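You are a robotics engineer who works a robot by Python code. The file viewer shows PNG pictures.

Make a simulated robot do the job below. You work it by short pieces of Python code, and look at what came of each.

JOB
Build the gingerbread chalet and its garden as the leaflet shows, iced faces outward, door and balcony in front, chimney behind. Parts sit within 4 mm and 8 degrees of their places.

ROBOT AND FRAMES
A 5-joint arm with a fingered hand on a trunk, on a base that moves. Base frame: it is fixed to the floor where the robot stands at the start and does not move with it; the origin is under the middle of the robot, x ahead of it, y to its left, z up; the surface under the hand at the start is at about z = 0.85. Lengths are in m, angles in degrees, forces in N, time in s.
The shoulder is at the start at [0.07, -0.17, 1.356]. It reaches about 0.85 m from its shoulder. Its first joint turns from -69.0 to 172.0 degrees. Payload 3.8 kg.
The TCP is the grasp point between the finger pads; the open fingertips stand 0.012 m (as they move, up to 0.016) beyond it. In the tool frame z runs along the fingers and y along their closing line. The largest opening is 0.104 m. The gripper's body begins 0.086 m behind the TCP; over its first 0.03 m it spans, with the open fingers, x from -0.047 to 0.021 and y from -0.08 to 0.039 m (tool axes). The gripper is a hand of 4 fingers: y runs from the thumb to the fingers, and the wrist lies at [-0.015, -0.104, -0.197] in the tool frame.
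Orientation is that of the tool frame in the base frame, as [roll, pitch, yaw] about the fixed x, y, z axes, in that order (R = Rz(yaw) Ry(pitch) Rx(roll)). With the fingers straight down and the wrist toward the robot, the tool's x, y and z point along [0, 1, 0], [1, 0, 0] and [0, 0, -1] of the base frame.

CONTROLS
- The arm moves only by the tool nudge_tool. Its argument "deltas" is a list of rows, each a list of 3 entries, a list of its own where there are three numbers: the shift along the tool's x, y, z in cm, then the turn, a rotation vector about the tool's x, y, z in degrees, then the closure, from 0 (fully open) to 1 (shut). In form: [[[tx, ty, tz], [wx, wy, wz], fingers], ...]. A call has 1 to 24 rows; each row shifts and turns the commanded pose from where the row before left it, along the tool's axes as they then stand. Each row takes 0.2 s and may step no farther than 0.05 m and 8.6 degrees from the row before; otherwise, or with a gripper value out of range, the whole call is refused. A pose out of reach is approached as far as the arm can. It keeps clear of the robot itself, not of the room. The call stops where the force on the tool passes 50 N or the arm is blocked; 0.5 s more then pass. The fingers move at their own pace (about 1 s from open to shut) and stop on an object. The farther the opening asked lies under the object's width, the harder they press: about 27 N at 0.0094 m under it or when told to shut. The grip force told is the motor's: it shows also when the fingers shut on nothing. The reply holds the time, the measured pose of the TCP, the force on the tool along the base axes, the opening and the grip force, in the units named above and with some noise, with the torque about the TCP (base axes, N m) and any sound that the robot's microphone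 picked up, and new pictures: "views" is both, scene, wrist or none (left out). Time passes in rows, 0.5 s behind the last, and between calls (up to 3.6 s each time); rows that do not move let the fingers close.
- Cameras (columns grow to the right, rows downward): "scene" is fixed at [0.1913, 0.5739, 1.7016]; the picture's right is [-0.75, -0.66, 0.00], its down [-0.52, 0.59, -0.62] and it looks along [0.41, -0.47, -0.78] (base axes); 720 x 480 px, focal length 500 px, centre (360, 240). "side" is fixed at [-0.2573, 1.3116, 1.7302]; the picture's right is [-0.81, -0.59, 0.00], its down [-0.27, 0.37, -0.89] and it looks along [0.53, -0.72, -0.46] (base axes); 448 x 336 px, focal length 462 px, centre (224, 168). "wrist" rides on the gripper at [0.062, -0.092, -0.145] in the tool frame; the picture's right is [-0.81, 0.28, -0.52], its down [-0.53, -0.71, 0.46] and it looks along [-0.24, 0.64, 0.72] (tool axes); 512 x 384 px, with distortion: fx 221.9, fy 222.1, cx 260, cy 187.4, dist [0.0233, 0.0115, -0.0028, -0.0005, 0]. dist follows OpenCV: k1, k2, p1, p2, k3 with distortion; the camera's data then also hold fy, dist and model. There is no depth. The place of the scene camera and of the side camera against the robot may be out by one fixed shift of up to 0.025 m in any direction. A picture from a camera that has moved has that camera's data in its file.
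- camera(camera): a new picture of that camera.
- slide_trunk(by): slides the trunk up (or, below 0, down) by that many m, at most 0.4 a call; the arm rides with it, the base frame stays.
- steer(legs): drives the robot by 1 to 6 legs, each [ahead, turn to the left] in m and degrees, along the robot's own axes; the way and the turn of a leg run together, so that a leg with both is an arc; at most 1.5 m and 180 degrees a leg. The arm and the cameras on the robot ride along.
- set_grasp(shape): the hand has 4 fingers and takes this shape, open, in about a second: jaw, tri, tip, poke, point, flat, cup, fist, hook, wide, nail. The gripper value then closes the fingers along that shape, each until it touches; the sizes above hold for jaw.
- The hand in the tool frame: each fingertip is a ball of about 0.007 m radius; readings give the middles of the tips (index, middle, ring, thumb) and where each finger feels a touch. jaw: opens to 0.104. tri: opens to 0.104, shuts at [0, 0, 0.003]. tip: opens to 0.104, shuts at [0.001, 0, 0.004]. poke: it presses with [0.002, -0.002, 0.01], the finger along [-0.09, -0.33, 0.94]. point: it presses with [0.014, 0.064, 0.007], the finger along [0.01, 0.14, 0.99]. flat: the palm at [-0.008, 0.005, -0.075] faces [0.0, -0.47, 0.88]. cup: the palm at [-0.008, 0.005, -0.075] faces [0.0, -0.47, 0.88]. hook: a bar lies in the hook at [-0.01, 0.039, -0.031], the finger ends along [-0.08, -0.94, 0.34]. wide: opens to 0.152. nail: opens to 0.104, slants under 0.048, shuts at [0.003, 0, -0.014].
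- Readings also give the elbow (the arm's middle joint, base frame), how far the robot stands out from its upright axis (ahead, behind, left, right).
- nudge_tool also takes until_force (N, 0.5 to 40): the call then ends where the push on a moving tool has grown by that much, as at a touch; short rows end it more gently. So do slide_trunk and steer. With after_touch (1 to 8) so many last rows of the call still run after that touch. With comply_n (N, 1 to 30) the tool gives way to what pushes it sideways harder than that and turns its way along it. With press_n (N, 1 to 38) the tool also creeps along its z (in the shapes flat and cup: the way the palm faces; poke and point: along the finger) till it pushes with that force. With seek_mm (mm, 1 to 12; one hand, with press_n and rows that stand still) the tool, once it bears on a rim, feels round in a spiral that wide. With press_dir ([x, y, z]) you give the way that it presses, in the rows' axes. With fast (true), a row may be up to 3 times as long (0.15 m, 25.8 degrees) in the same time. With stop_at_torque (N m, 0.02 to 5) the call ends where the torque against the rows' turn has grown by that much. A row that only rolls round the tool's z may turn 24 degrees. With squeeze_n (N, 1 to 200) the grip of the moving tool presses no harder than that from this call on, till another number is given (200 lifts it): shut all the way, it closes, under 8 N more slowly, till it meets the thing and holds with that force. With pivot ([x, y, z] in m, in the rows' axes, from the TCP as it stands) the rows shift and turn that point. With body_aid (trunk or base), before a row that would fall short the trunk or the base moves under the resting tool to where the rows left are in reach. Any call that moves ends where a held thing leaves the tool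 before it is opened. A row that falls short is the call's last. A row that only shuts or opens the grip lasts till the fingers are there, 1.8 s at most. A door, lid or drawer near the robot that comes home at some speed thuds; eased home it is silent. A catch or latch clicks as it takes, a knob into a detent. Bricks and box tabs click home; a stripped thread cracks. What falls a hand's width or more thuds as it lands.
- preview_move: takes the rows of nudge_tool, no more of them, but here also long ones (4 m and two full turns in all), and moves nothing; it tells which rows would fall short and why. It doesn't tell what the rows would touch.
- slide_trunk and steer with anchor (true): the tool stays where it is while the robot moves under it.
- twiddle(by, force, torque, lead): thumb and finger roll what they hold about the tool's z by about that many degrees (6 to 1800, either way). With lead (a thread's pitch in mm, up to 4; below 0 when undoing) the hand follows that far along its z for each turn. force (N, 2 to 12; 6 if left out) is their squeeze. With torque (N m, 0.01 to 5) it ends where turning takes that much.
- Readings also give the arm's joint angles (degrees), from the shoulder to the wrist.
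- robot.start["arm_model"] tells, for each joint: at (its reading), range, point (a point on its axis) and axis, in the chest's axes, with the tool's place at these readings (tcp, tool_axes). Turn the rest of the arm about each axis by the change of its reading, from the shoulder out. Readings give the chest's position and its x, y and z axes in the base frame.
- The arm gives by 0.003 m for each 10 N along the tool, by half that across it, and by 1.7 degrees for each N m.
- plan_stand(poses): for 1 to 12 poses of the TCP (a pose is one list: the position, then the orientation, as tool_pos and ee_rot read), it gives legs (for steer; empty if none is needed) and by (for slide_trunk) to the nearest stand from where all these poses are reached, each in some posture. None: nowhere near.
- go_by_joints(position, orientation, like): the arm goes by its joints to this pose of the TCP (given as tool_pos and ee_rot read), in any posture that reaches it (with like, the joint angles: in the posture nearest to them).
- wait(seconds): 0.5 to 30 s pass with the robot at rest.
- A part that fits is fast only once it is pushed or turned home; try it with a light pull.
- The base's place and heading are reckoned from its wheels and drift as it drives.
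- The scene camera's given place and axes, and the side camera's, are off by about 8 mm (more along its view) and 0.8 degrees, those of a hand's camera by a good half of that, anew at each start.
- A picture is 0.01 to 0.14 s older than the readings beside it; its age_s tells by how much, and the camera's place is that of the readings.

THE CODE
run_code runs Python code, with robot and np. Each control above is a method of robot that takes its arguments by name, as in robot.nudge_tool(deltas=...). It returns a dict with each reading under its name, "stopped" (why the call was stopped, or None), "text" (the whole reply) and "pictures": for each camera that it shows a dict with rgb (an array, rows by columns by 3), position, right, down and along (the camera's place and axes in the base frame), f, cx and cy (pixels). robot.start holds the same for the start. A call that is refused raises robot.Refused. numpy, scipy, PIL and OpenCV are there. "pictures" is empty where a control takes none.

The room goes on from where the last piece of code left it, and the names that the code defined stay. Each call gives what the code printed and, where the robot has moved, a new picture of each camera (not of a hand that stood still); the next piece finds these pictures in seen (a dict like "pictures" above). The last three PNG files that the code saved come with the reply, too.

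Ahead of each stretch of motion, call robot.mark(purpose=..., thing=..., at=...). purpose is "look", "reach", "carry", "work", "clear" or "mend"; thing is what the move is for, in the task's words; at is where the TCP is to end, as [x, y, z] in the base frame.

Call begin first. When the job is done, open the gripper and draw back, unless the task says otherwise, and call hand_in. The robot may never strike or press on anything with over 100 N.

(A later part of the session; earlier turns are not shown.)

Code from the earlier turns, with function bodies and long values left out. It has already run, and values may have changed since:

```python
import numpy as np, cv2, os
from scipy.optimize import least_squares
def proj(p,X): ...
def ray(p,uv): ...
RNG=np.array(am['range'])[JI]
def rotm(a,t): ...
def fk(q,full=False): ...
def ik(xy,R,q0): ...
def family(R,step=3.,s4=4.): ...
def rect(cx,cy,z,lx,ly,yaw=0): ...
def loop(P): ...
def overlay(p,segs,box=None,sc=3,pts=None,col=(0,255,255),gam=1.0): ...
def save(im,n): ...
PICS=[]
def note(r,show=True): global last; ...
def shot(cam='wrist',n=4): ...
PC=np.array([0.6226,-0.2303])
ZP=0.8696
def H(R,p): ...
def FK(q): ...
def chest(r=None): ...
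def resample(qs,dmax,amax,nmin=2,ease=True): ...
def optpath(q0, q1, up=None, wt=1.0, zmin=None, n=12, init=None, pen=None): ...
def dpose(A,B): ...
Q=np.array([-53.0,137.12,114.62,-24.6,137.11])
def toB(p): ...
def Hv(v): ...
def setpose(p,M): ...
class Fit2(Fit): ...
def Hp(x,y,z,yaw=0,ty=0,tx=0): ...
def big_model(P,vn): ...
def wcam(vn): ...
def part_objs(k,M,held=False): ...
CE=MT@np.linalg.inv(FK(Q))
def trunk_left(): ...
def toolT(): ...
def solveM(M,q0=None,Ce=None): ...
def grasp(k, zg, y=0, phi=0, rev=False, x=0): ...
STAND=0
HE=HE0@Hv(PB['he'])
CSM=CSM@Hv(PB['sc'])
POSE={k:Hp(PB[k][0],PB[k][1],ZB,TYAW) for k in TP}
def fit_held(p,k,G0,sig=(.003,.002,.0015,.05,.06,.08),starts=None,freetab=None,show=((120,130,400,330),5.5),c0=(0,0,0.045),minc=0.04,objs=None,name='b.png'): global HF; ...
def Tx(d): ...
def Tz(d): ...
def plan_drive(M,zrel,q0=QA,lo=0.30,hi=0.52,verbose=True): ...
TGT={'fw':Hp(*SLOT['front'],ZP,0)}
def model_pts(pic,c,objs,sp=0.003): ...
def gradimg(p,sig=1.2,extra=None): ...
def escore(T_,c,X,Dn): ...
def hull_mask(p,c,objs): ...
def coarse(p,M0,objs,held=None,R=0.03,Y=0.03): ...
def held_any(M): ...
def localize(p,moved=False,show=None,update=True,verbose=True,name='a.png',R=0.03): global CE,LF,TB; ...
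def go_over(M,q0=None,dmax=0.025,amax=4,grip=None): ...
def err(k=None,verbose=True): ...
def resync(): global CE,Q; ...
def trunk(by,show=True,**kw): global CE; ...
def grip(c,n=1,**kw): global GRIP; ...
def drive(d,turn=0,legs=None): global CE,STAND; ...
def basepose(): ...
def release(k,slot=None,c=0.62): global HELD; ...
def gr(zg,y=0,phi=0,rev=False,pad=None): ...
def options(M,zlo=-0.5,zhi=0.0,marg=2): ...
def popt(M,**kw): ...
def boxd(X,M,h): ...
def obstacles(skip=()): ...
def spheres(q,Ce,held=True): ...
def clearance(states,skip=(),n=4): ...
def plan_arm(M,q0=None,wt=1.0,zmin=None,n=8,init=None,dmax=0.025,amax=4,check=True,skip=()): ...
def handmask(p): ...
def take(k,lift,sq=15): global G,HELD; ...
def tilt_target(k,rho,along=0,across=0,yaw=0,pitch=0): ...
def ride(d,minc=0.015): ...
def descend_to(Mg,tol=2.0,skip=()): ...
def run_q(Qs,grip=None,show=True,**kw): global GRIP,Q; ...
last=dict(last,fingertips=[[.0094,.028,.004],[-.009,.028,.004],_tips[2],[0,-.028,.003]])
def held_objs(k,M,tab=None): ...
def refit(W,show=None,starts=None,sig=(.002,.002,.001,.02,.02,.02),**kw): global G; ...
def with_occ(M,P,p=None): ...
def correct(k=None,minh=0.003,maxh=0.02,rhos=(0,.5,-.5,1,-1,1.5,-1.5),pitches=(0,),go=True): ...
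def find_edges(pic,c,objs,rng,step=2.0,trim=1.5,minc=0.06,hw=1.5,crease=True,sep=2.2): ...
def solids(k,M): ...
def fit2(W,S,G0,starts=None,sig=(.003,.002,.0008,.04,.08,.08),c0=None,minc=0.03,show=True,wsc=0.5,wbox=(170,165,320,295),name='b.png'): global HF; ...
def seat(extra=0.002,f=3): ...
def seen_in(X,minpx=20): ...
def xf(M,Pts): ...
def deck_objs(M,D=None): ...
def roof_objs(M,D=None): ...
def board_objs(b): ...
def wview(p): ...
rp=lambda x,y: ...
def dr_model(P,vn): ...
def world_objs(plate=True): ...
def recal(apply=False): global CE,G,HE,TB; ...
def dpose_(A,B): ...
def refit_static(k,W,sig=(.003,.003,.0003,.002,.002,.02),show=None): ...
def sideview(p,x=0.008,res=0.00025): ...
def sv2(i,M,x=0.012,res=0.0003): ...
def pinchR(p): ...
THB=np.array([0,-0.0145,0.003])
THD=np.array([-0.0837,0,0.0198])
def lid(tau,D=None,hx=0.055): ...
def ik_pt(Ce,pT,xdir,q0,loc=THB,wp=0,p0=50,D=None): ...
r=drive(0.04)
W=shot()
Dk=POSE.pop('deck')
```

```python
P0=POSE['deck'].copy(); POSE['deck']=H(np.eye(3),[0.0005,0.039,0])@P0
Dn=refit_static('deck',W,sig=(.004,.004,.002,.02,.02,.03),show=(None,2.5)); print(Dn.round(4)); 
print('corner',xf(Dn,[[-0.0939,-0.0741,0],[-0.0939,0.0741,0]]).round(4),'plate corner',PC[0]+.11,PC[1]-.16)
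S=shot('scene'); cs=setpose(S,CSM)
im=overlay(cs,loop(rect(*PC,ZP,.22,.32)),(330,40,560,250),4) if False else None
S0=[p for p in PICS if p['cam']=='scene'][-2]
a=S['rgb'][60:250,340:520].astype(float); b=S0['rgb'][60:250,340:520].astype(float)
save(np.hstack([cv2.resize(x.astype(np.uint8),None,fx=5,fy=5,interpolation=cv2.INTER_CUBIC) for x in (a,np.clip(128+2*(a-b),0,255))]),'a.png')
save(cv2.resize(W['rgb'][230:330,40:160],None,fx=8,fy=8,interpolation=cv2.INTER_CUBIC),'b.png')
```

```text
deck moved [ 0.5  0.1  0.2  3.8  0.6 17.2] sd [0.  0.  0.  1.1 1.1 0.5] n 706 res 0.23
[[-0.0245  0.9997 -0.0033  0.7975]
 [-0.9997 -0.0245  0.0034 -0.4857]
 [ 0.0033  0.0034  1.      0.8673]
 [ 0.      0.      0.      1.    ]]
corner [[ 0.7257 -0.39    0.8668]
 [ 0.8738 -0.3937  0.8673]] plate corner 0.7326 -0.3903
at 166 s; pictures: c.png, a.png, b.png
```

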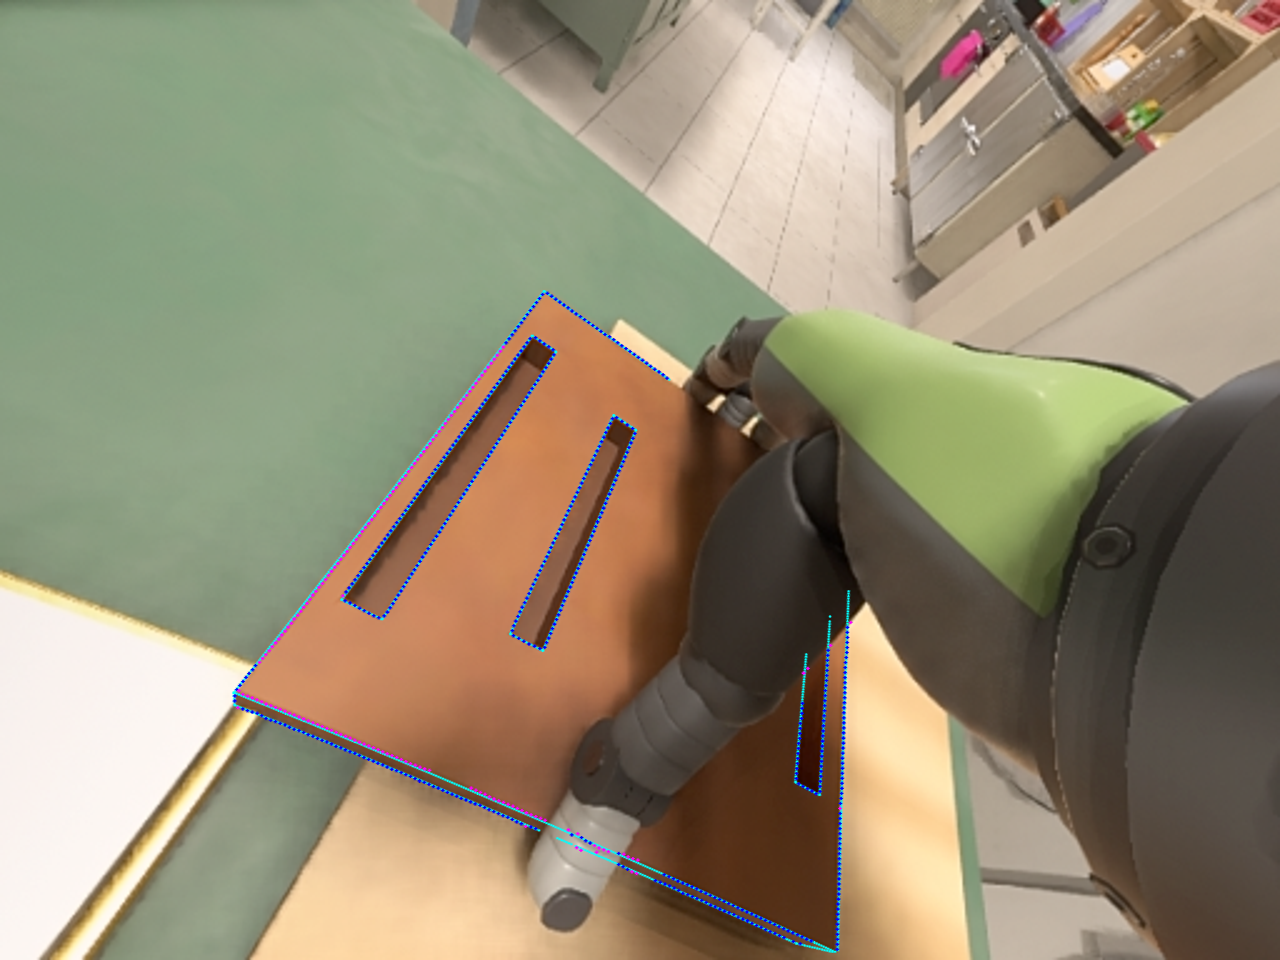

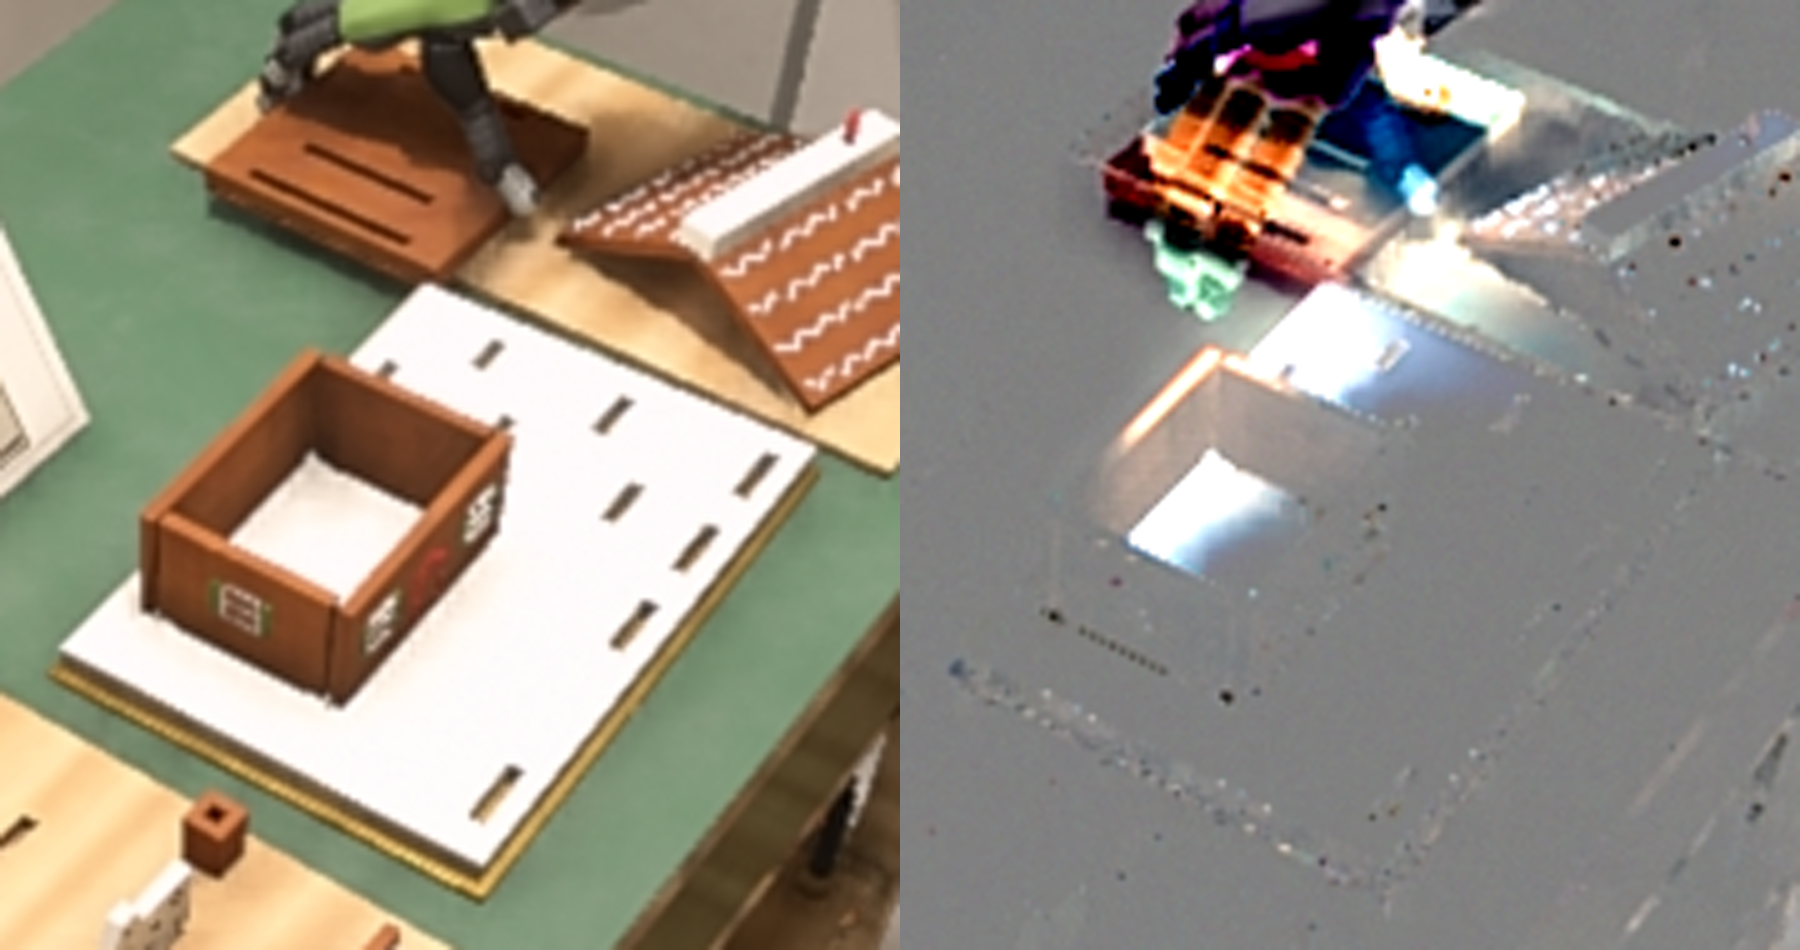

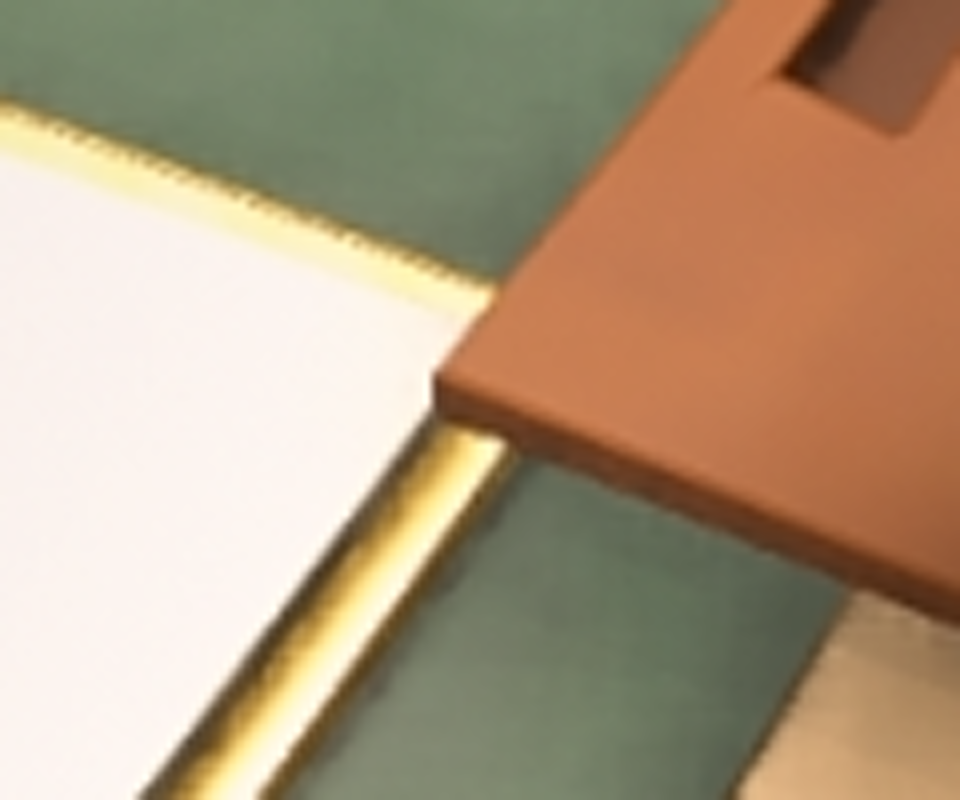

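```python
robot.mark(purpose='clear',thing='upper floor',at=toB(toolT()[:3,3]+[0,0,0.055]))
grip(0.0); W=shot(); POSE['deck']=Dn; localize(W); POSE['deck']=refit_static('deck',W,sig=(.003,.003,.002,.02,.02,.02)); print(POSE['deck'].round(4))
trunk(0.055)
FT=np.array([0,0.0245,0.004])
def pickpose(p,xd,zd,yd=0,ft=FT,D=None):
    D=POSE['deck'] if D is None else D; D=Hp(*D[:3,3],np.arctan2(D[1,0],D[0,0]))
    return D@H(pinchR(p),[xd,yd,zd])@H(np.eye(3),-np.asarray(ft))
Mpre=pickpose(50,-0.0939-0.012,-0.0146+0.007); print(Mpre.round(4))
L=np.linalg.inv(CE)@Mpre; q=np.array([77,70,8,-98,-71.])
for x in np.arange(0.19,0.27,0.005):
    q,e,z=ik(np.array([x,L[1,3]]),L[:3,:3],q); print(round(x,3),round(L[0,3]-x,3),round(e,3),round(z,3),q.round(1))
```

```text
grip 0.0 gap 0.1509 Fg 0.1 F [0.13, -0.51, 1.88] M [-0.02, 0.08, -0.02] touch [None, None, None, [-0.0006, -0.0761, -0.0107]]  
loc d [ 0.1  0.3  0.2  0.1 -5.7 -0.3] sd [0.  0.  0.  0.5 0.6 0.3] n 926 res 0.23 inl 0.79 | vs plan [-0.06  0.02 -0.02 -0.02  0.17  0.  ] tcp [ 0.7991 -0.4667  0.8693]
deck moved [ 0.   0.   0.   1.5 -1.4 -0.3] sd [0.  0.  0.  1.1 1.1 0.5] n 704 res 0.23
[[-0.0248  0.9997 -0.0047  0.7975]
 [-0.9997 -0.0248  0.0048 -0.4857]
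 [ 0.0047  0.0048  1.      0.8673]
 [ 0.      0.      0.      1.    ]]
trunk 0.0550 F [-0.4, -0.4, 0.1] M [-0.01, -0.01, 0.0] gap 0.1517 up left 0.149  
[[-0.9997  0.016  -0.019   0.7998]
 [ 0.0248  0.6426 -0.7658 -0.3926]
 [ 0.     -0.766  -0.6428  0.8811]
 [ 0.      0.      0.      1.    ]]
0.19 0.338 1.313 -0.244 [ 76.8  70.    2.  -93.4 -71. ]
0.195 0.333 1.17 -0.245 [ 76.8  69.5   2.  -93.2 -70.6]
0.2 0.328 1.024 -0.247 [ 76.8  69.1   2.  -93.  -70.1]
0.205 0.323 0.875 -0.248 [ 76.8  68.6   2.  -92.9 -69.7]
0.21 0.318 0.724 -0.249 [ 76.8  68.2   2.  -92.7 -69.3]
0.215 0.313 0.569 -0.25 [ 76.9  67.7   2.  -92.5 -68.9]
0.22 0.308 0.411 -0.251 [ 76.9  67.3   2.  -92.4 -68.4]
0.225 0.303 0.25 -0.252 [ 76.9  66.9   2.  -92.2 -68. ]
0.23 0.298 0.087 -0.253 [ 76.9  66.4   2.  -92.  -67.6]
0.235 0.293 0.0 -0.248 [ 76.9  66.1   3.3 -93.2 -67.3]
0.24 0.288 0.0 -0.229 [ 76.9  66.1   7.2 -97.2 -67.3]
0.245 0.283 0.108 -0.209 [  76.9   66.1   11.4 -101.2  -67.3]
0.25 0.278 0.277 -0.21 [  76.9   65.6   11.5 -101.1  -66.9]
0.255 0.273 0.449 -0.21 [  76.9   65.2   11.5 -101.   -66.5]
0.26 0.268 0.623 -0.211 [  76.9   64.8   11.6 -100.9  -66.1]
0.265 0.263 0.8 -0.212 [  76.9   64.4   11.7 -100.7  -65.7]
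0.27 0.258 0.98 -0.212 [  76.9   64.    11.8 -100.6  -65.3]
at 168 s; pictures: scene, wrist, side
```

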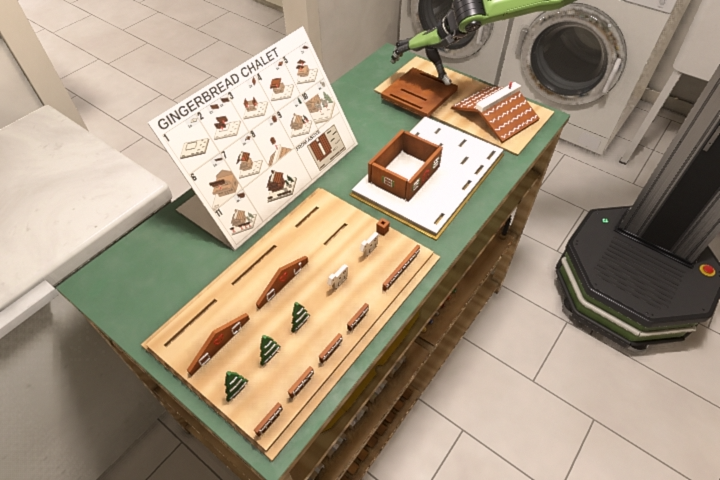

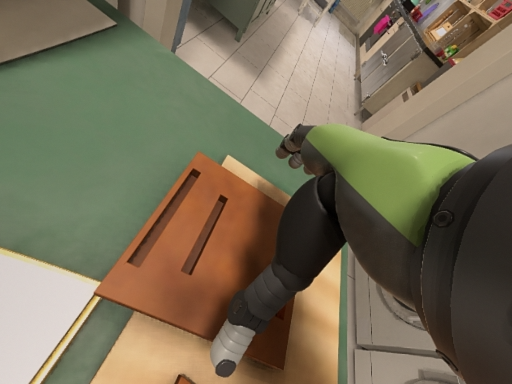

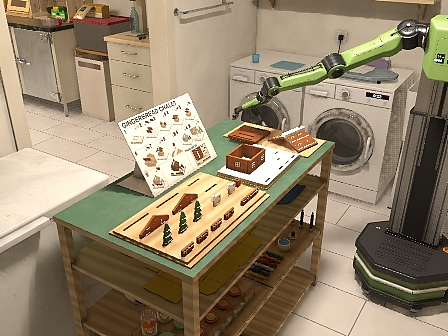

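```python
robot.mark(purpose='reach',thing='upper floor',at=toB(Mpre[:3,3]))
q1=np.array([76.9,66.1,10,-100,-67.3])
qs=optpath(Q,q1,wt=0.0,zmin=fk(Q)[0][2]-0.002,n=10); Qs=resample(qs,0.04,7.5); print(len(Qs)-1)
c=clearance([(x,CE) for x in Qs]); print([ (CE@FK(x))[:3,3].round(3).tolist() for x in Qs[::3]])
c2=clearance([(q1,CE@Tx(s_)) for s_ in np.linspace(0,0.285,12)])
assert c>0.01 and c2>0.02 and len(Qs)<=25
r=robot.set_grasp(shape='tri'); note(r,False); GRIP=0
run_q(Qs,0.67); print(last['fingertips'])
W=ride(0.283)
print(dpose(toolT(),Mpre))
```

```text
17
clear: [('roof', 0.018, 0), ('deck', 0.048, 0), ('table', 0.059, 0), ('sw1', 0.18, 0)]
[[0.799, -0.467, 0.924], [0.8, -0.494, 0.949], [0.798, -0.536, 0.989], [0.794, -0.58, 1.03], [0.79, -0.622, 1.071], [0.786, -0.665, 1.109]]
clear: [('leaflet', 0.131, 11), ('roof', 0.164, 5), ('bw', 0.17, 11), ('sw1', 0.174, 11)]
arm 17 rows; joints-cmd [-0.1  0.  -0.2  0.5  0. ] F [0.7, -0.1, 0.2] gap 0.0325 
[[0.0078, 0.0242, 0.0036], [-0.0077, 0.0241, 0.0051], [-0.0253, -0.0072, -0.0554], [0.0007, -0.0247, 0.0033]]
clear: [('leaflet', 0.149, 13), ('roof', 0.192, 9), ('bw', 0.205, 13), ('sw1', 0.209, 13)]
drove [0.291 0.002] -0.2  
coarse [763.0823   0.      -0.003    0.    ] of 1352
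loc d [ 2.1 -3.2 -0.3 -1.3  3.4 -0.9] sd [0.1 0.2 0.1 0.6 0.5 0.2] n 1089 res 0.25 inl 0.75 | vs plan [ 5.05 -3.48 -2.86 -0.15  0.37 -0.17] tcp [ 0.8029 -0.3935  1.1184]
base [ 0.066 -0.596  1.338 86.887]
[  -3.06    0.94 -237.29    0.18   -0.44    0.42]
at 176 s; pictures: scene, wrist, side
```

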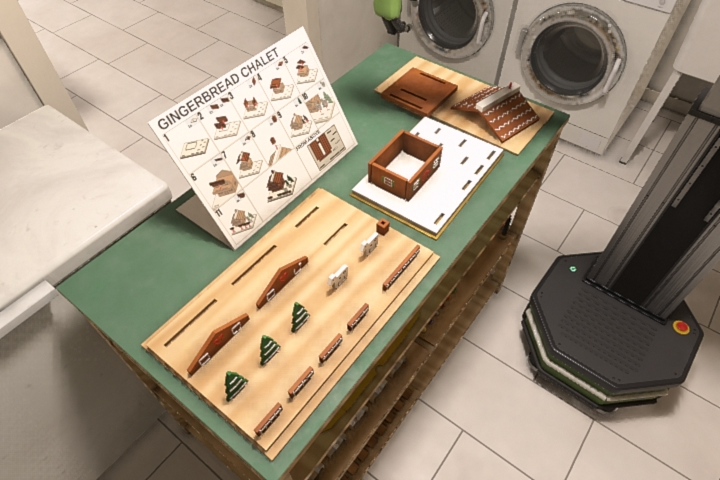

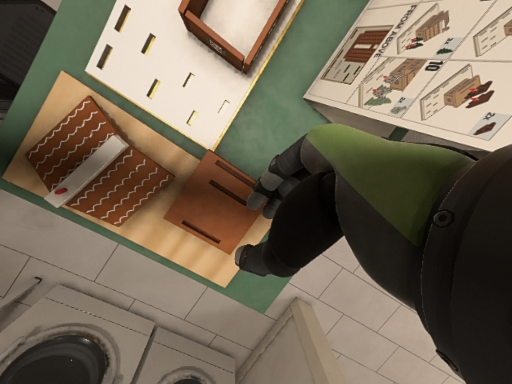

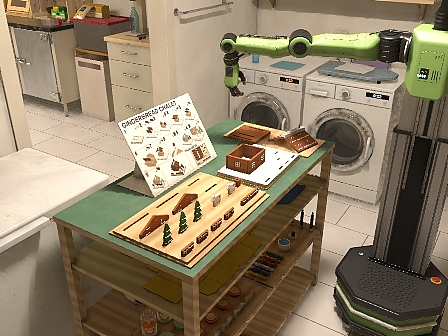

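```python
print(clearance([(Q,Tz(s_)@CE) for s_ in np.linspace(0,-0.237,6)],skip=('table',),n=5))
trunk(-0.205); W=shot(); localize(W); POSE['deck']=refit_static('deck',W,sig=(.003,.003,.001,.01,.01,.02),show=(None,2.5)); print(POSE['deck'].round(4))
def indeck(M=None,D=None):
    M=toolT() if M is None else M; D=POSE['deck'] if D is None else D; L=np.linalg.inv(D)@M
    t=xf(L,last['fingertips']); print('tips in floor frame mm',(t*1000).round(1).tolist(),'p %.1f'%np.degrees(np.arccos(-L[2,2])),'xaxis',L[:3,0].round(3))
indeck(); print(Q)
```

```text
clear: [('table', -0.017, 5), ('deck', 0.005, 5), ('leaflet', 0.076, 5), ('bw', 0.092, 5), ('sw1', 0.1, 5)]
-0.017479613560335443
trunk -0.2050 F [0.9, 0.4, -0.3] M [0.02, 0.0, -0.03] gap 0.0325 up left 0.354  
loc d [-1.7 -0.6 -0.1 -1.9  2.2 -1.6] sd [0.1 0.  0.1 0.4 0.5 0.2] n 1001 res 0.21 inl 0.77 | vs plan [-1.42 -2.22  1.96  0.02 -0.05 -0.05] tcp [ 0.8014 -0.3957  0.9153]
deck moved [ 0.4  1.1 -0.4 -8.4 -0.9 -8. ] sd [0.1 0.1 0.2 1.5 1.5 0.7] n 403 res 0.11
[[-0.0328  0.9995  0.0038  0.7985]
 [-0.9994 -0.0328  0.0054 -0.4861]
 [ 0.0055 -0.0036  1.      0.8669]
 [ 0.      0.      0.      1.    ]]
tips in floor frame mm [[-103.0, -8.1, 28.1], [-101.8, 7.4, 27.2], [-127.9, 25.2, 90.1], [-71.7, -0.9, 65.7]] p 49.8 xaxis [-0.    -1.     0.003]
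[ 77.   66.2   9.6 -99.6 -67.4]
at 179 s; pictures: scene, wrist, side, c.png
```

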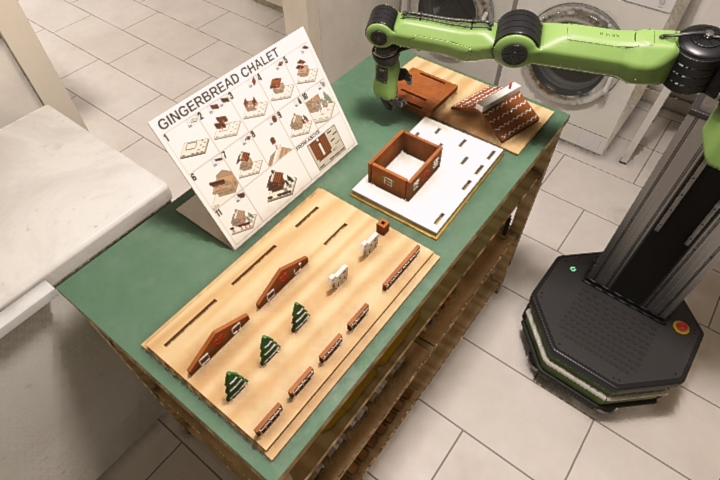

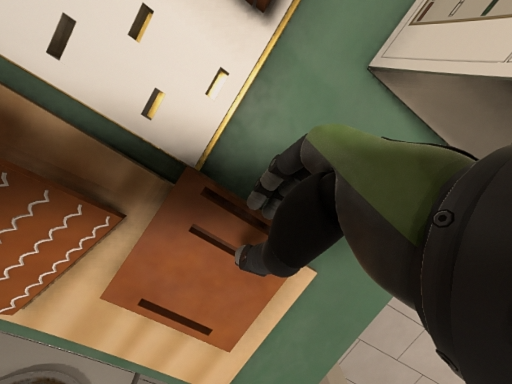

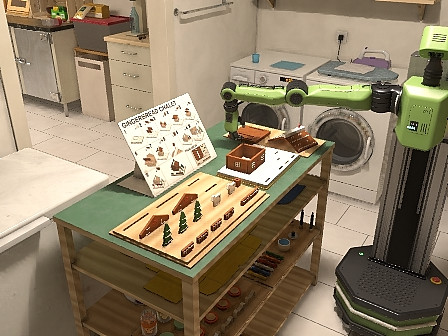

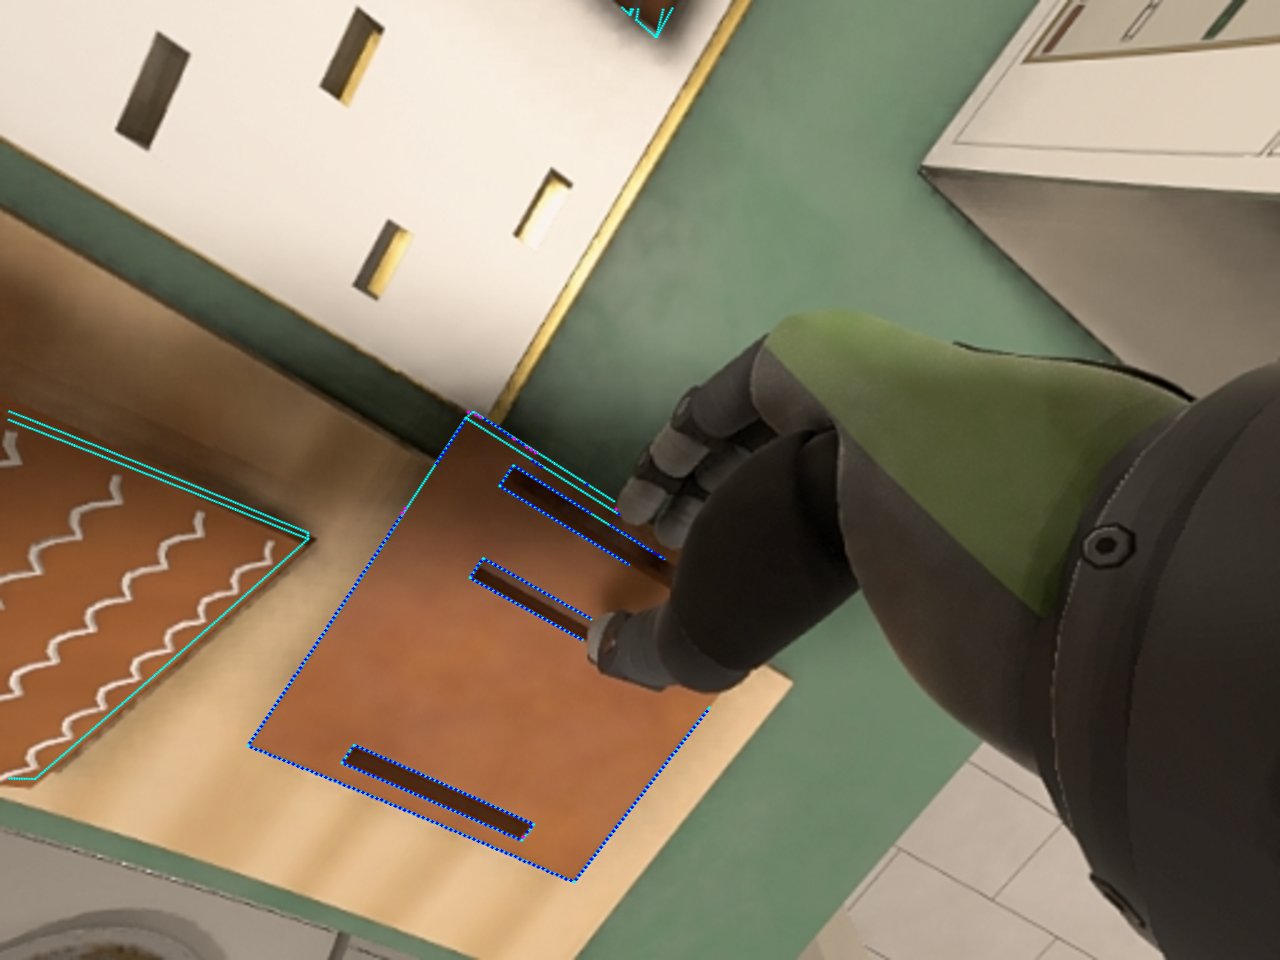

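```python
trunk(-0.037,until_force=2); print(last.get('touch'),last['fingertips'])
W=shot(); localize(W); POSE['deck']=refit_static('deck',W,sig=(.003,.003,.001,.01,.01,.02)); indeck()
t=[x for x in (last.get('touch') or []) if x]; 
if t: print('touch in floor frame',(xf(np.linalg.inv(POSE['deck'])@toolT(),t)*1000).round(1))
save(cv2.resize((255*(W['rgb'][110:310,180:380]/255.)**0.6).astype(np.uint8),None,fx=5,fy=5,interpolation=cv2.INTER_CUBIC),'b.png')
```

```text
trunk -0.0370 F [1.3, -0.1, 1.6] M [0.03, -0.02, -0.02] gap 0.0332 up left 0.388 STOP after -0.0346: the force on the tool changed by as much as was asked; the c 
[None, [-0.0083, 0.0443, -0.0023], None, None] [[0.0078, 0.0242, 0.0036], [-0.0091, 0.0241, 0.0029], [-0.0253, -0.0072, -0.0554], [0.0007, -0.0247, 0.0033]]
loc d [-0.1  0.3  0.2 -1.8 -1.   2.5] sd [0.  0.  0.  0.3 0.3 0.2] n 1090 res 0.25 inl 0.82 | vs plan [ 0.73  0.71  0.63  0.18 -0.35  0.16] tcp [ 0.8022 -0.395   0.8813]
deck moved [ 0.2  0.2 -0.2  4.  -0.8  1.4] sd [0.1 0.  0.1 1.2 0.9 0.6] n 554 res 0.18
tips in floor frame mm [[-104.2, -7.3, -5.5], [-104.7, 9.6, -5.0], [-128.9, 25.9, 56.6], [-72.8, -0.1, 31.9]] p 49.6 xaxis [ 0.001 -1.     0.001]
touch in floor frame [[-121.8    8.8  -17. ]]
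at 181 s; pictures: scene, wrist, side, b.png
```

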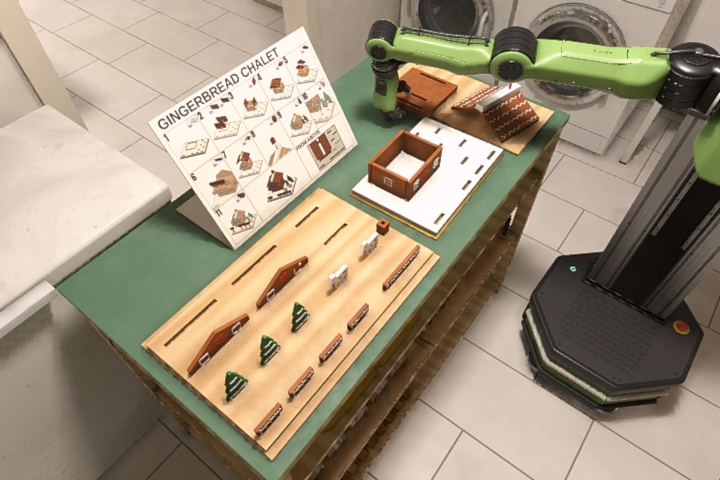

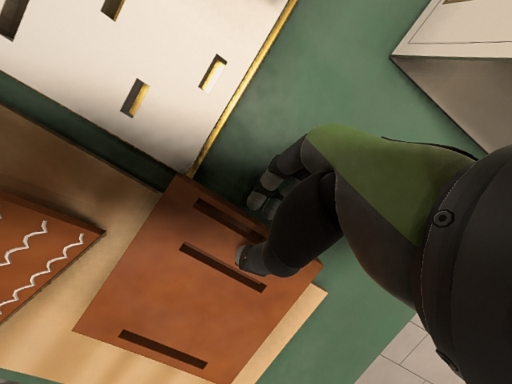

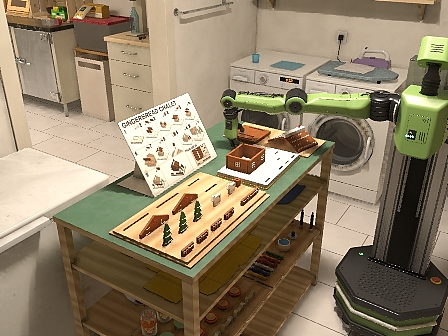

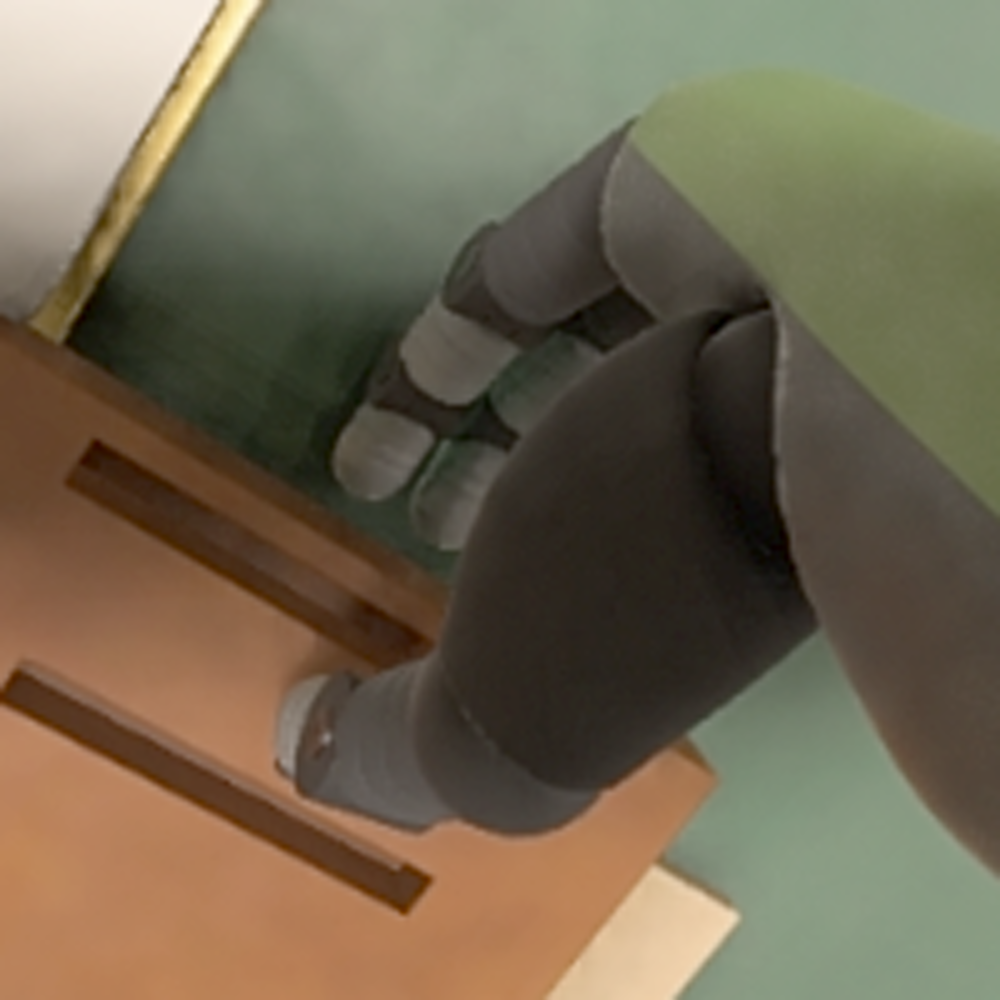

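```python
c=setpose(W,HE)
for nm,uv in (('DIP',(180+385/5,110+378/5)),('PIP',(180+465/5,110+268/5))):
    d=np.ravel(ray(c,np.array(uv)))[-3:]
    for x in (0.013,0.015,0.017,0.019):
        t=(x-c['position'][0])/d[0]; P_=c['position']+t*d; print(nm,(P_*1000).round(1),'dist yz to tip',np.linalg.norm(P_[1:]-[0.0245,0.004]).round(4))
print(proj(c,np.array(last['fingertips'])))
```

```text
DIP [13.  39.4 -0.2] dist yz to tip 0.0155
DIP [15.  33.7 -6.6] dist yz to tip 0.014
DIP [ 17.   28.  -12.9] dist yz to tip 0.0172
DIP [ 19.   22.3 -19.2] dist yz to tip 0.0233
PIP [ 13.   54.5 -20. ] dist yz to tip 0.0384
PIP [ 15.   48.1 -25.5] dist yz to tip 0.0378
PIP [ 17.   41.8 -30.9] dist yz to tip 0.039
PIP [ 19.   35.4 -36.4] dist yz to tip 0.0419
[[254.7066 202.6613]
 [270.1572 212.0929]
 [328.3645 228.5736]
 [243.7699 256.0163]]
at 181 s; pictures: none, as the robot has not moved
```

```python
DIPM=np.array([-0.0087,0.0386,-0.0071]); FTM=np.array([0,0.0243,0.004])
Dk=POSE['deck']; Dl=Hp(*Dk[:3,3],np.arctan2(Dk[1,0],Dk[0,0])); Di=np.linalg.inv(Dl); z0=xf(Di@toolT(),DIPM)[2]
def ik_scoop(p,q0,dz=0.0003,roll=0):
    def f(q):
        L=Di@CE@FK(q); return np.r_[xf(L,FTM)[1]*100,(xf(L,DIPM)[2]-z0-dz)*100,L[0,0]*30,(L[2,0]-np.radians(roll))*30,(np.degrees(np.arccos(-L[2,2]))-p)*0.5]
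    r=least_squares(f,q0,bounds=(RNG[:,0],RNG[:,1])); return r.x,np.linalg.norm(r.fun)
qs=[Q]
for p,ro in ((48,-0.3),(46,-0.8),(44,-1.3),(43,-1.5)):
    q,e=ik_scoop(p,qs[-1],0.0006 if p>43 else 0.0003,ro); qs.append(q); L=Di@CE@FK(q); print(p,q.round(1),round(e,3),(xf(L,[[0.0085,0.0243,0.004],[-0.0085,0.0243,0.004],[0,-0.0247,0.003]])*1000).round(1).tolist())
run_q(np.array(qs),until_force=5); print(last.get('touch'),last['ft_force'])
W=shot(); localize(W); POSE['deck']=refit_static('deck',W,sig=(.003,.003,.001,.01,.01,.02)); indeck()
```

```text
48 [ 78.9  65.7   9.1 -98.6 -66.8] 0.0 [[-116.1, -8.5, -6.6], [-116.1, 8.5, -6.5], [-84.0, -0.2, 30.5]]
46 [ 80.7  65.2   7.9 -96.9 -66.2] 0.0 [[-128.5, -8.5, -7.4], [-128.5, 8.5, -7.2], [-95.2, -0.5, 28.6]]
44 [ 82.4  64.7   6.6 -95.1 -65.7] 0.0 [[-140.7, -8.5, -8.2], [-140.7, 8.5, -7.8], [-106.2, -0.8, 26.7]]
43 [ 83.4  64.5   5.8 -94.1 -65.5] 0.0 [[-146.3, -8.5, -8.9], [-146.3, 8.5, -8.4], [-111.1, -0.9, 25.5]]
arm 4 rows; joints-cmd [ 0.1 -0.1 -0.1 -0.   0.2] F [0.0, 0.0, 0.5] gap 0.0331 
[None, [-0.0078, 0.0428, -0.0001], None, None] [0.0, 0.0, 0.5]
loc d [ 0.2 -0.3 -0.8 -1.1  2.6 -1.9] sd [0.  0.  0.1 0.8 0.5 0.2] n 957 res 0.26 inl 0.71 | vs plan [-0.54  0.29 -0.26  0.04  0.32 -0.21] tcp [ 0.8018 -0.3549  0.8773]
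deck moved [ 0.1  0.1  0.3 -3.2 -5.3 -1.1] sd [0.1 0.1 0.2 1.7 2.2 0.7] n 451 res 0.19
tips in floor frame mm [[-147.0, -8.6, -7.3], [-146.2, 7.6, -7.7], [-163.4, 23.0, 58.2], [-111.0, -2.4, 26.0]] p 42.3 xaxis [-0.003 -1.    -0.023]
at 183 s; pictures: scene, wrist, side
```

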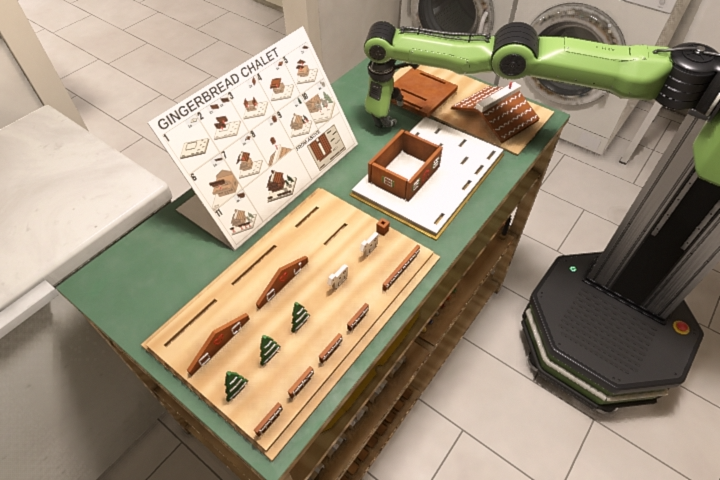

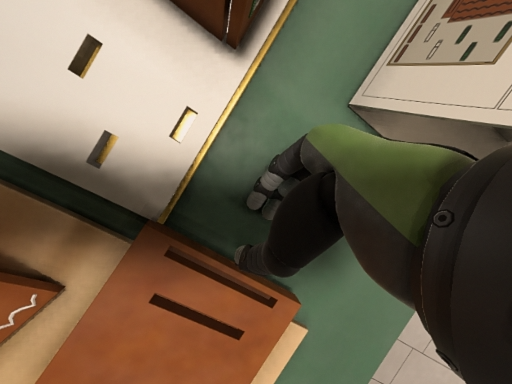

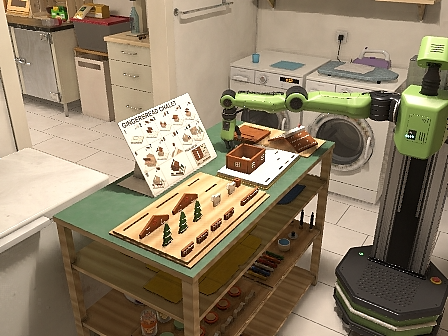

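```python
robot.mark(purpose='reach',thing='upper floor',at=toB(toolT()[:3,3]+[-0.003,-0.063,0]))
c0=chest(); r=note(robot.steer(legs=[[-0.063,0]],until_force=4),False); STAND+=1
D=np.linalg.inv(c0)@chest(); D=H(rotm([0,0,1],np.arctan2(D[1,0],D[0,0])),[D[0,3],D[1,3],0]); CE=CE@D; resync()
print(D[:2,3],r['stopped'],r['ft_force'],r.get('touch'),r.get('sound'))
W=shot(); Dk=POSE.pop('deck')
try: localize(W,True)
finally: POSE['deck']=Dk
POSE['deck']=refit_static('deck',W,sig=(.005,.003,.002,.02,.03,.02),show=(None,2.5)); indeck(); print(POSE['deck'].round(4))
```

```text
[-0.0651  0.0014] None [-0.1, 2.1, 0.4] [[0.009, 0.0204, -0.0031], [-0.0082, 0.0444, -0.0015], None, None] None
coarse [154.6204   0.       0.      -0.0075] of 316
loc d [ 0.5  1.1 -0.1  1.1 -1.9 -0.8] sd [0.1 0.1 0.1 1.1 0.7 0.6] n 481 res 0.27 inl 0.66 | vs plan [ 1.31  1.68  0.39  0.28 -0.33  0.  ] tcp [ 0.7987 -0.4195  0.8778]
deck moved [-1.2 -0.4  0.9 -8.  11.3  4.2] sd [0.1 0.1 0.1 2.2 1.5 1.2] n 291 res 0.14
tips in floor frame mm [[-80.9, -9.1, -10.7], [-80.2, 7.6, -9.5], [-97.7, 22.2, 56.5], [-45.3, -3.1, 24.2]] p 42.7 xaxis [-0.009 -0.999 -0.037]
[[-0.0285  0.9995  0.0108  0.7984]
 [-0.9996 -0.0285  0.     -0.4853]
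 [ 0.0003 -0.0108  0.9999  0.8679]
 [ 0.      0.      0.      1.    ]]
at 186 s; pictures: scene, wrist, side, c.png
```

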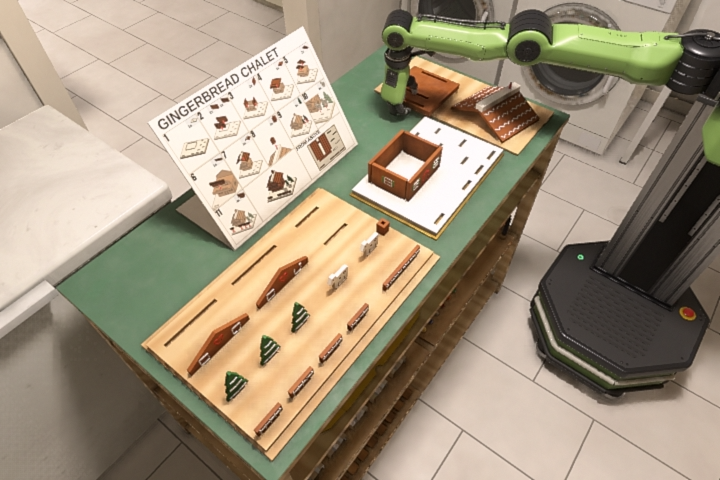

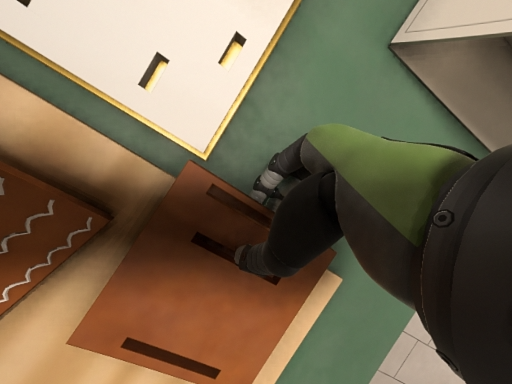

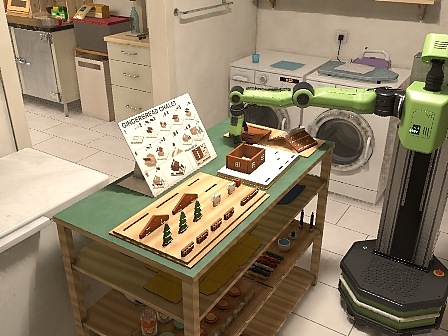

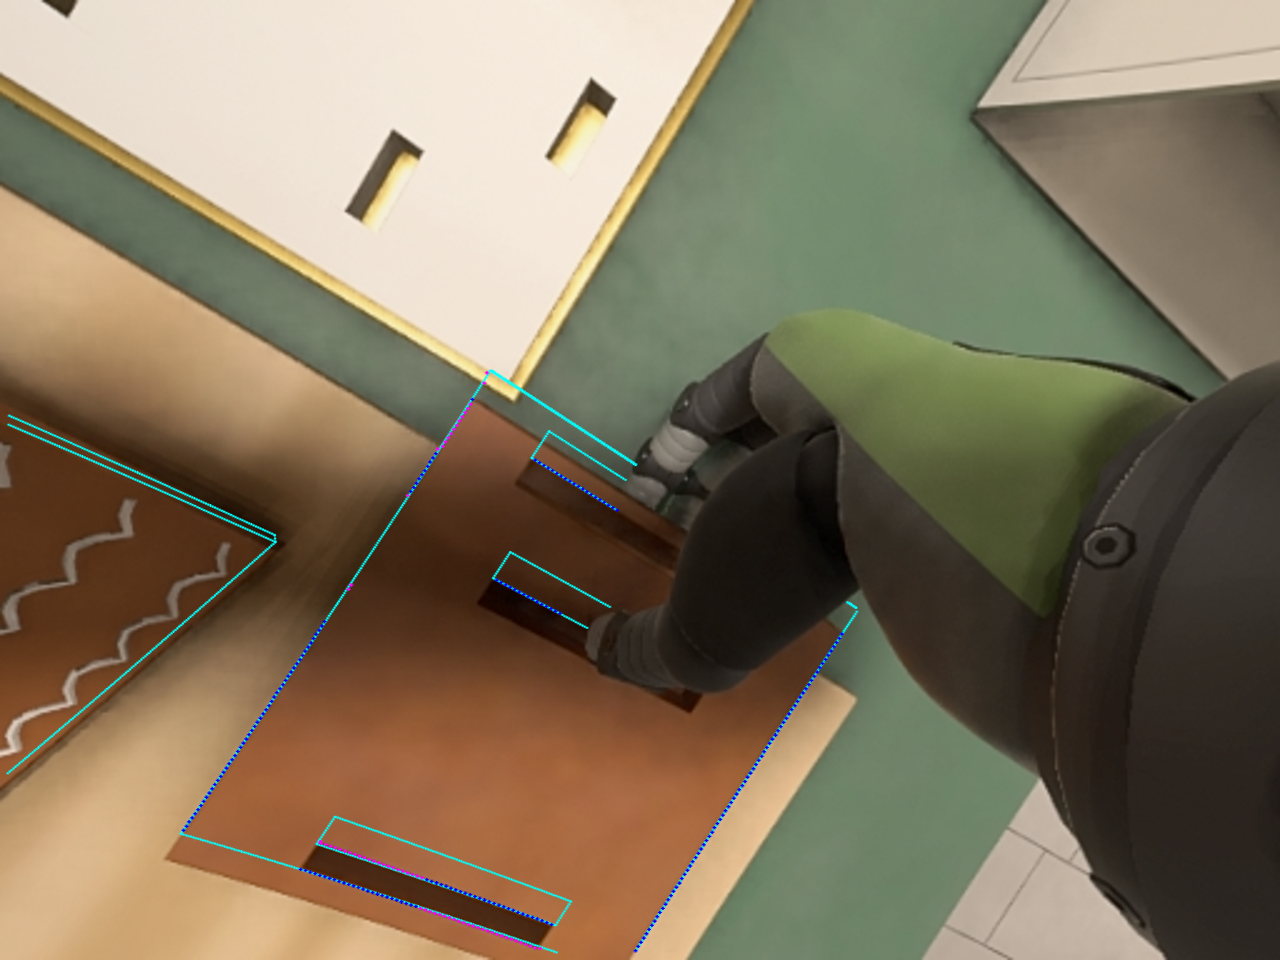

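```python
POSE['deck']=POSE['deck']@Tx(0.0098); POSE['deck']=refit_static('deck',W,sig=(.003,.003,.001,.02,.02,.02)); indeck()
grip(1.0,squeeze_n=6); indeck()
def deckfit(W,starts,sig=(.004,.003,.004,.08,.15,.06),show=True,c0=(-0.08,0,0.007),D0=None,S=None):
    global HF
    D0=POSE['deck'] if D0 is None else D0; c=setpose(W,W['MT']@HE); Cc=H(np.eye(3),c0); Ci=np.linalg.inv(Cc); GM=lambda P:D0@Cc@Hv(P['g'])@Ci; res=[]
    for st in starts:
        F_=Fit2({'g':(np.zeros(6),sig)},lambda P,vn:solids('deck',GM(P)),{'W':(W,lambda P:c,0.2)}); F_.P['g']=np.array(st,float)
        try:
            F_.run((6,3),crease=False,sep=0); F_.run((2,1.0)); r=F_.vres(F_.P,'W'); res.append((np.sum(np.exp(-(r/.35)**2)),F_))
        except Exception as e: pass
    HF=max(res,key=lambda a:a[0])[1]; r=HF.vres(HF.P,'W'); D=GM(HF.P)
    print('deck d',(HF.P['g']*1000).round(1),'sd',(HF.sd['g']*1000).round(1),'n',len(r),'res %.2f'%(np.median(np.abs(r))*1.48),'tilt %.1f roll %.1f'%(np.degrees(np.arcsin(-D[2,0])),np.degrees(np.arcsin(D[2,1]))))
    if show: save(HF.show('W',None,2.2,gam=0.7),'c.png')
    return D
def locnodeck(W,moved=False):
    Dk=POSE.pop('deck')
    try: localize(W,moved)
    except AssertionError as e: print('  (',e,')'); W['MT']=toolT()
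    finally: POSE['deck']=Dk
def guess(pinch_d,hinge=(0.045,0,-0.010)):
    # floor pose for a pinch at the present tips, far edge on the board
    D=POSE['deck']; yaw=np.arctan2(D[1,0],D[0,0]); tp=xf(toolT(),np.array(last['fingertips'])[[0,1]].mean(0)); best=None
    for tau in np.arange(0,70,0.25):
        M=Hp(0,0,0,yaw,np.radians(tau)); M[:3,3]=tp-M[:3,:3]@np.array([-0.0939+pinch_d,0,-0.007])
        z=min(xf(M,[hinge,(0.060,0,0)])[:,2]); c=abs(z-0.857)
        if best is None or c<best[0]: best=(c,M)
    return best[1]
robot.mark(purpose='carry',thing='upper floor',at=toB([0.58,-0.18,0.94]))
trunk(0.03); print(last.get('touch'),last['grip_force'])
W=shot(); locnodeck(W); POSE['deck']=deckfit(W,[[dx,0,0,0,0,0] for dx in(0,-.004,.004)],D0=guess(0.004)); indeck()
```

```text
deck moved [-0.2  0.1 -0.6  8.7  2.1  0.6] sd [0.1 0.  0.1 1.3 1.2 0.6] n 417 res 0.13
tips in floor frame mm [[-90.5, -9.2, -10.2], [-89.7, 7.5, -9.2], [-107.4, 22.7, 56.6], [-54.9, -2.9, 24.7]] p 42.8 xaxis [-0.009 -1.    -0.028]
grip 1.0 gap 0.0285 Fg 5.9 F [-0.29, 0.01, 0.7] M [-0.05, 0.02, -0.03] touch [[0.0087, 0.0205, -0.0033], [-0.0088, 0.0193, -0.0005], None, [0.001, -0.0132, 0.0076]]  
tips in floor frame mm [[-89.2, -9.9, -9.8], [-89.1, 7.1, -8.4], [-108.3, 22.3, 57.7], [-60.6, -1.8, 19.6]] p 42.8 xaxis [-0.009 -1.    -0.028]
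trunk 0.0300 F [0.4, 0.3, -0.9] M [-0.02, -0.01, 0.01] gap 0.0241 up left 0.36  
[[0.0071, 0.0158, -0.0008], [-0.0091, 0.0167, 0.0009], None, [0.001, -0.007, 0.0048]] 6.4
loc d [ 0.6 -0.4  0.6  1.8 -0.9  1.5] sd [0.1 0.1 0.1 0.6 0.7 0.6] n 588 res 0.35 inl 0.74 | vs plan [-0.01 -0.12 -0.02 -0.07  0.22 -0.03] tcp [ 0.7987 -0.4197  0.9078]
deck d [-0.9  0.8  0.5 -1.9 15.1  0.1] sd [0.1 0.  0.1 1.1 0.8 0.6] n 473 res 0.12 tilt 14.1 roll -0.1
tips in floor frame mm [[-89.4, -9.3, -7.9], [-88.2, 7.7, -7.4], [-132.6, 22.3, 52.3], [-72.0, -3.5, 20.5]] p 56.9 xaxis [-0.004 -1.    -0.026]
at 188 s; pictures: scene, wrist, side, c.png
```

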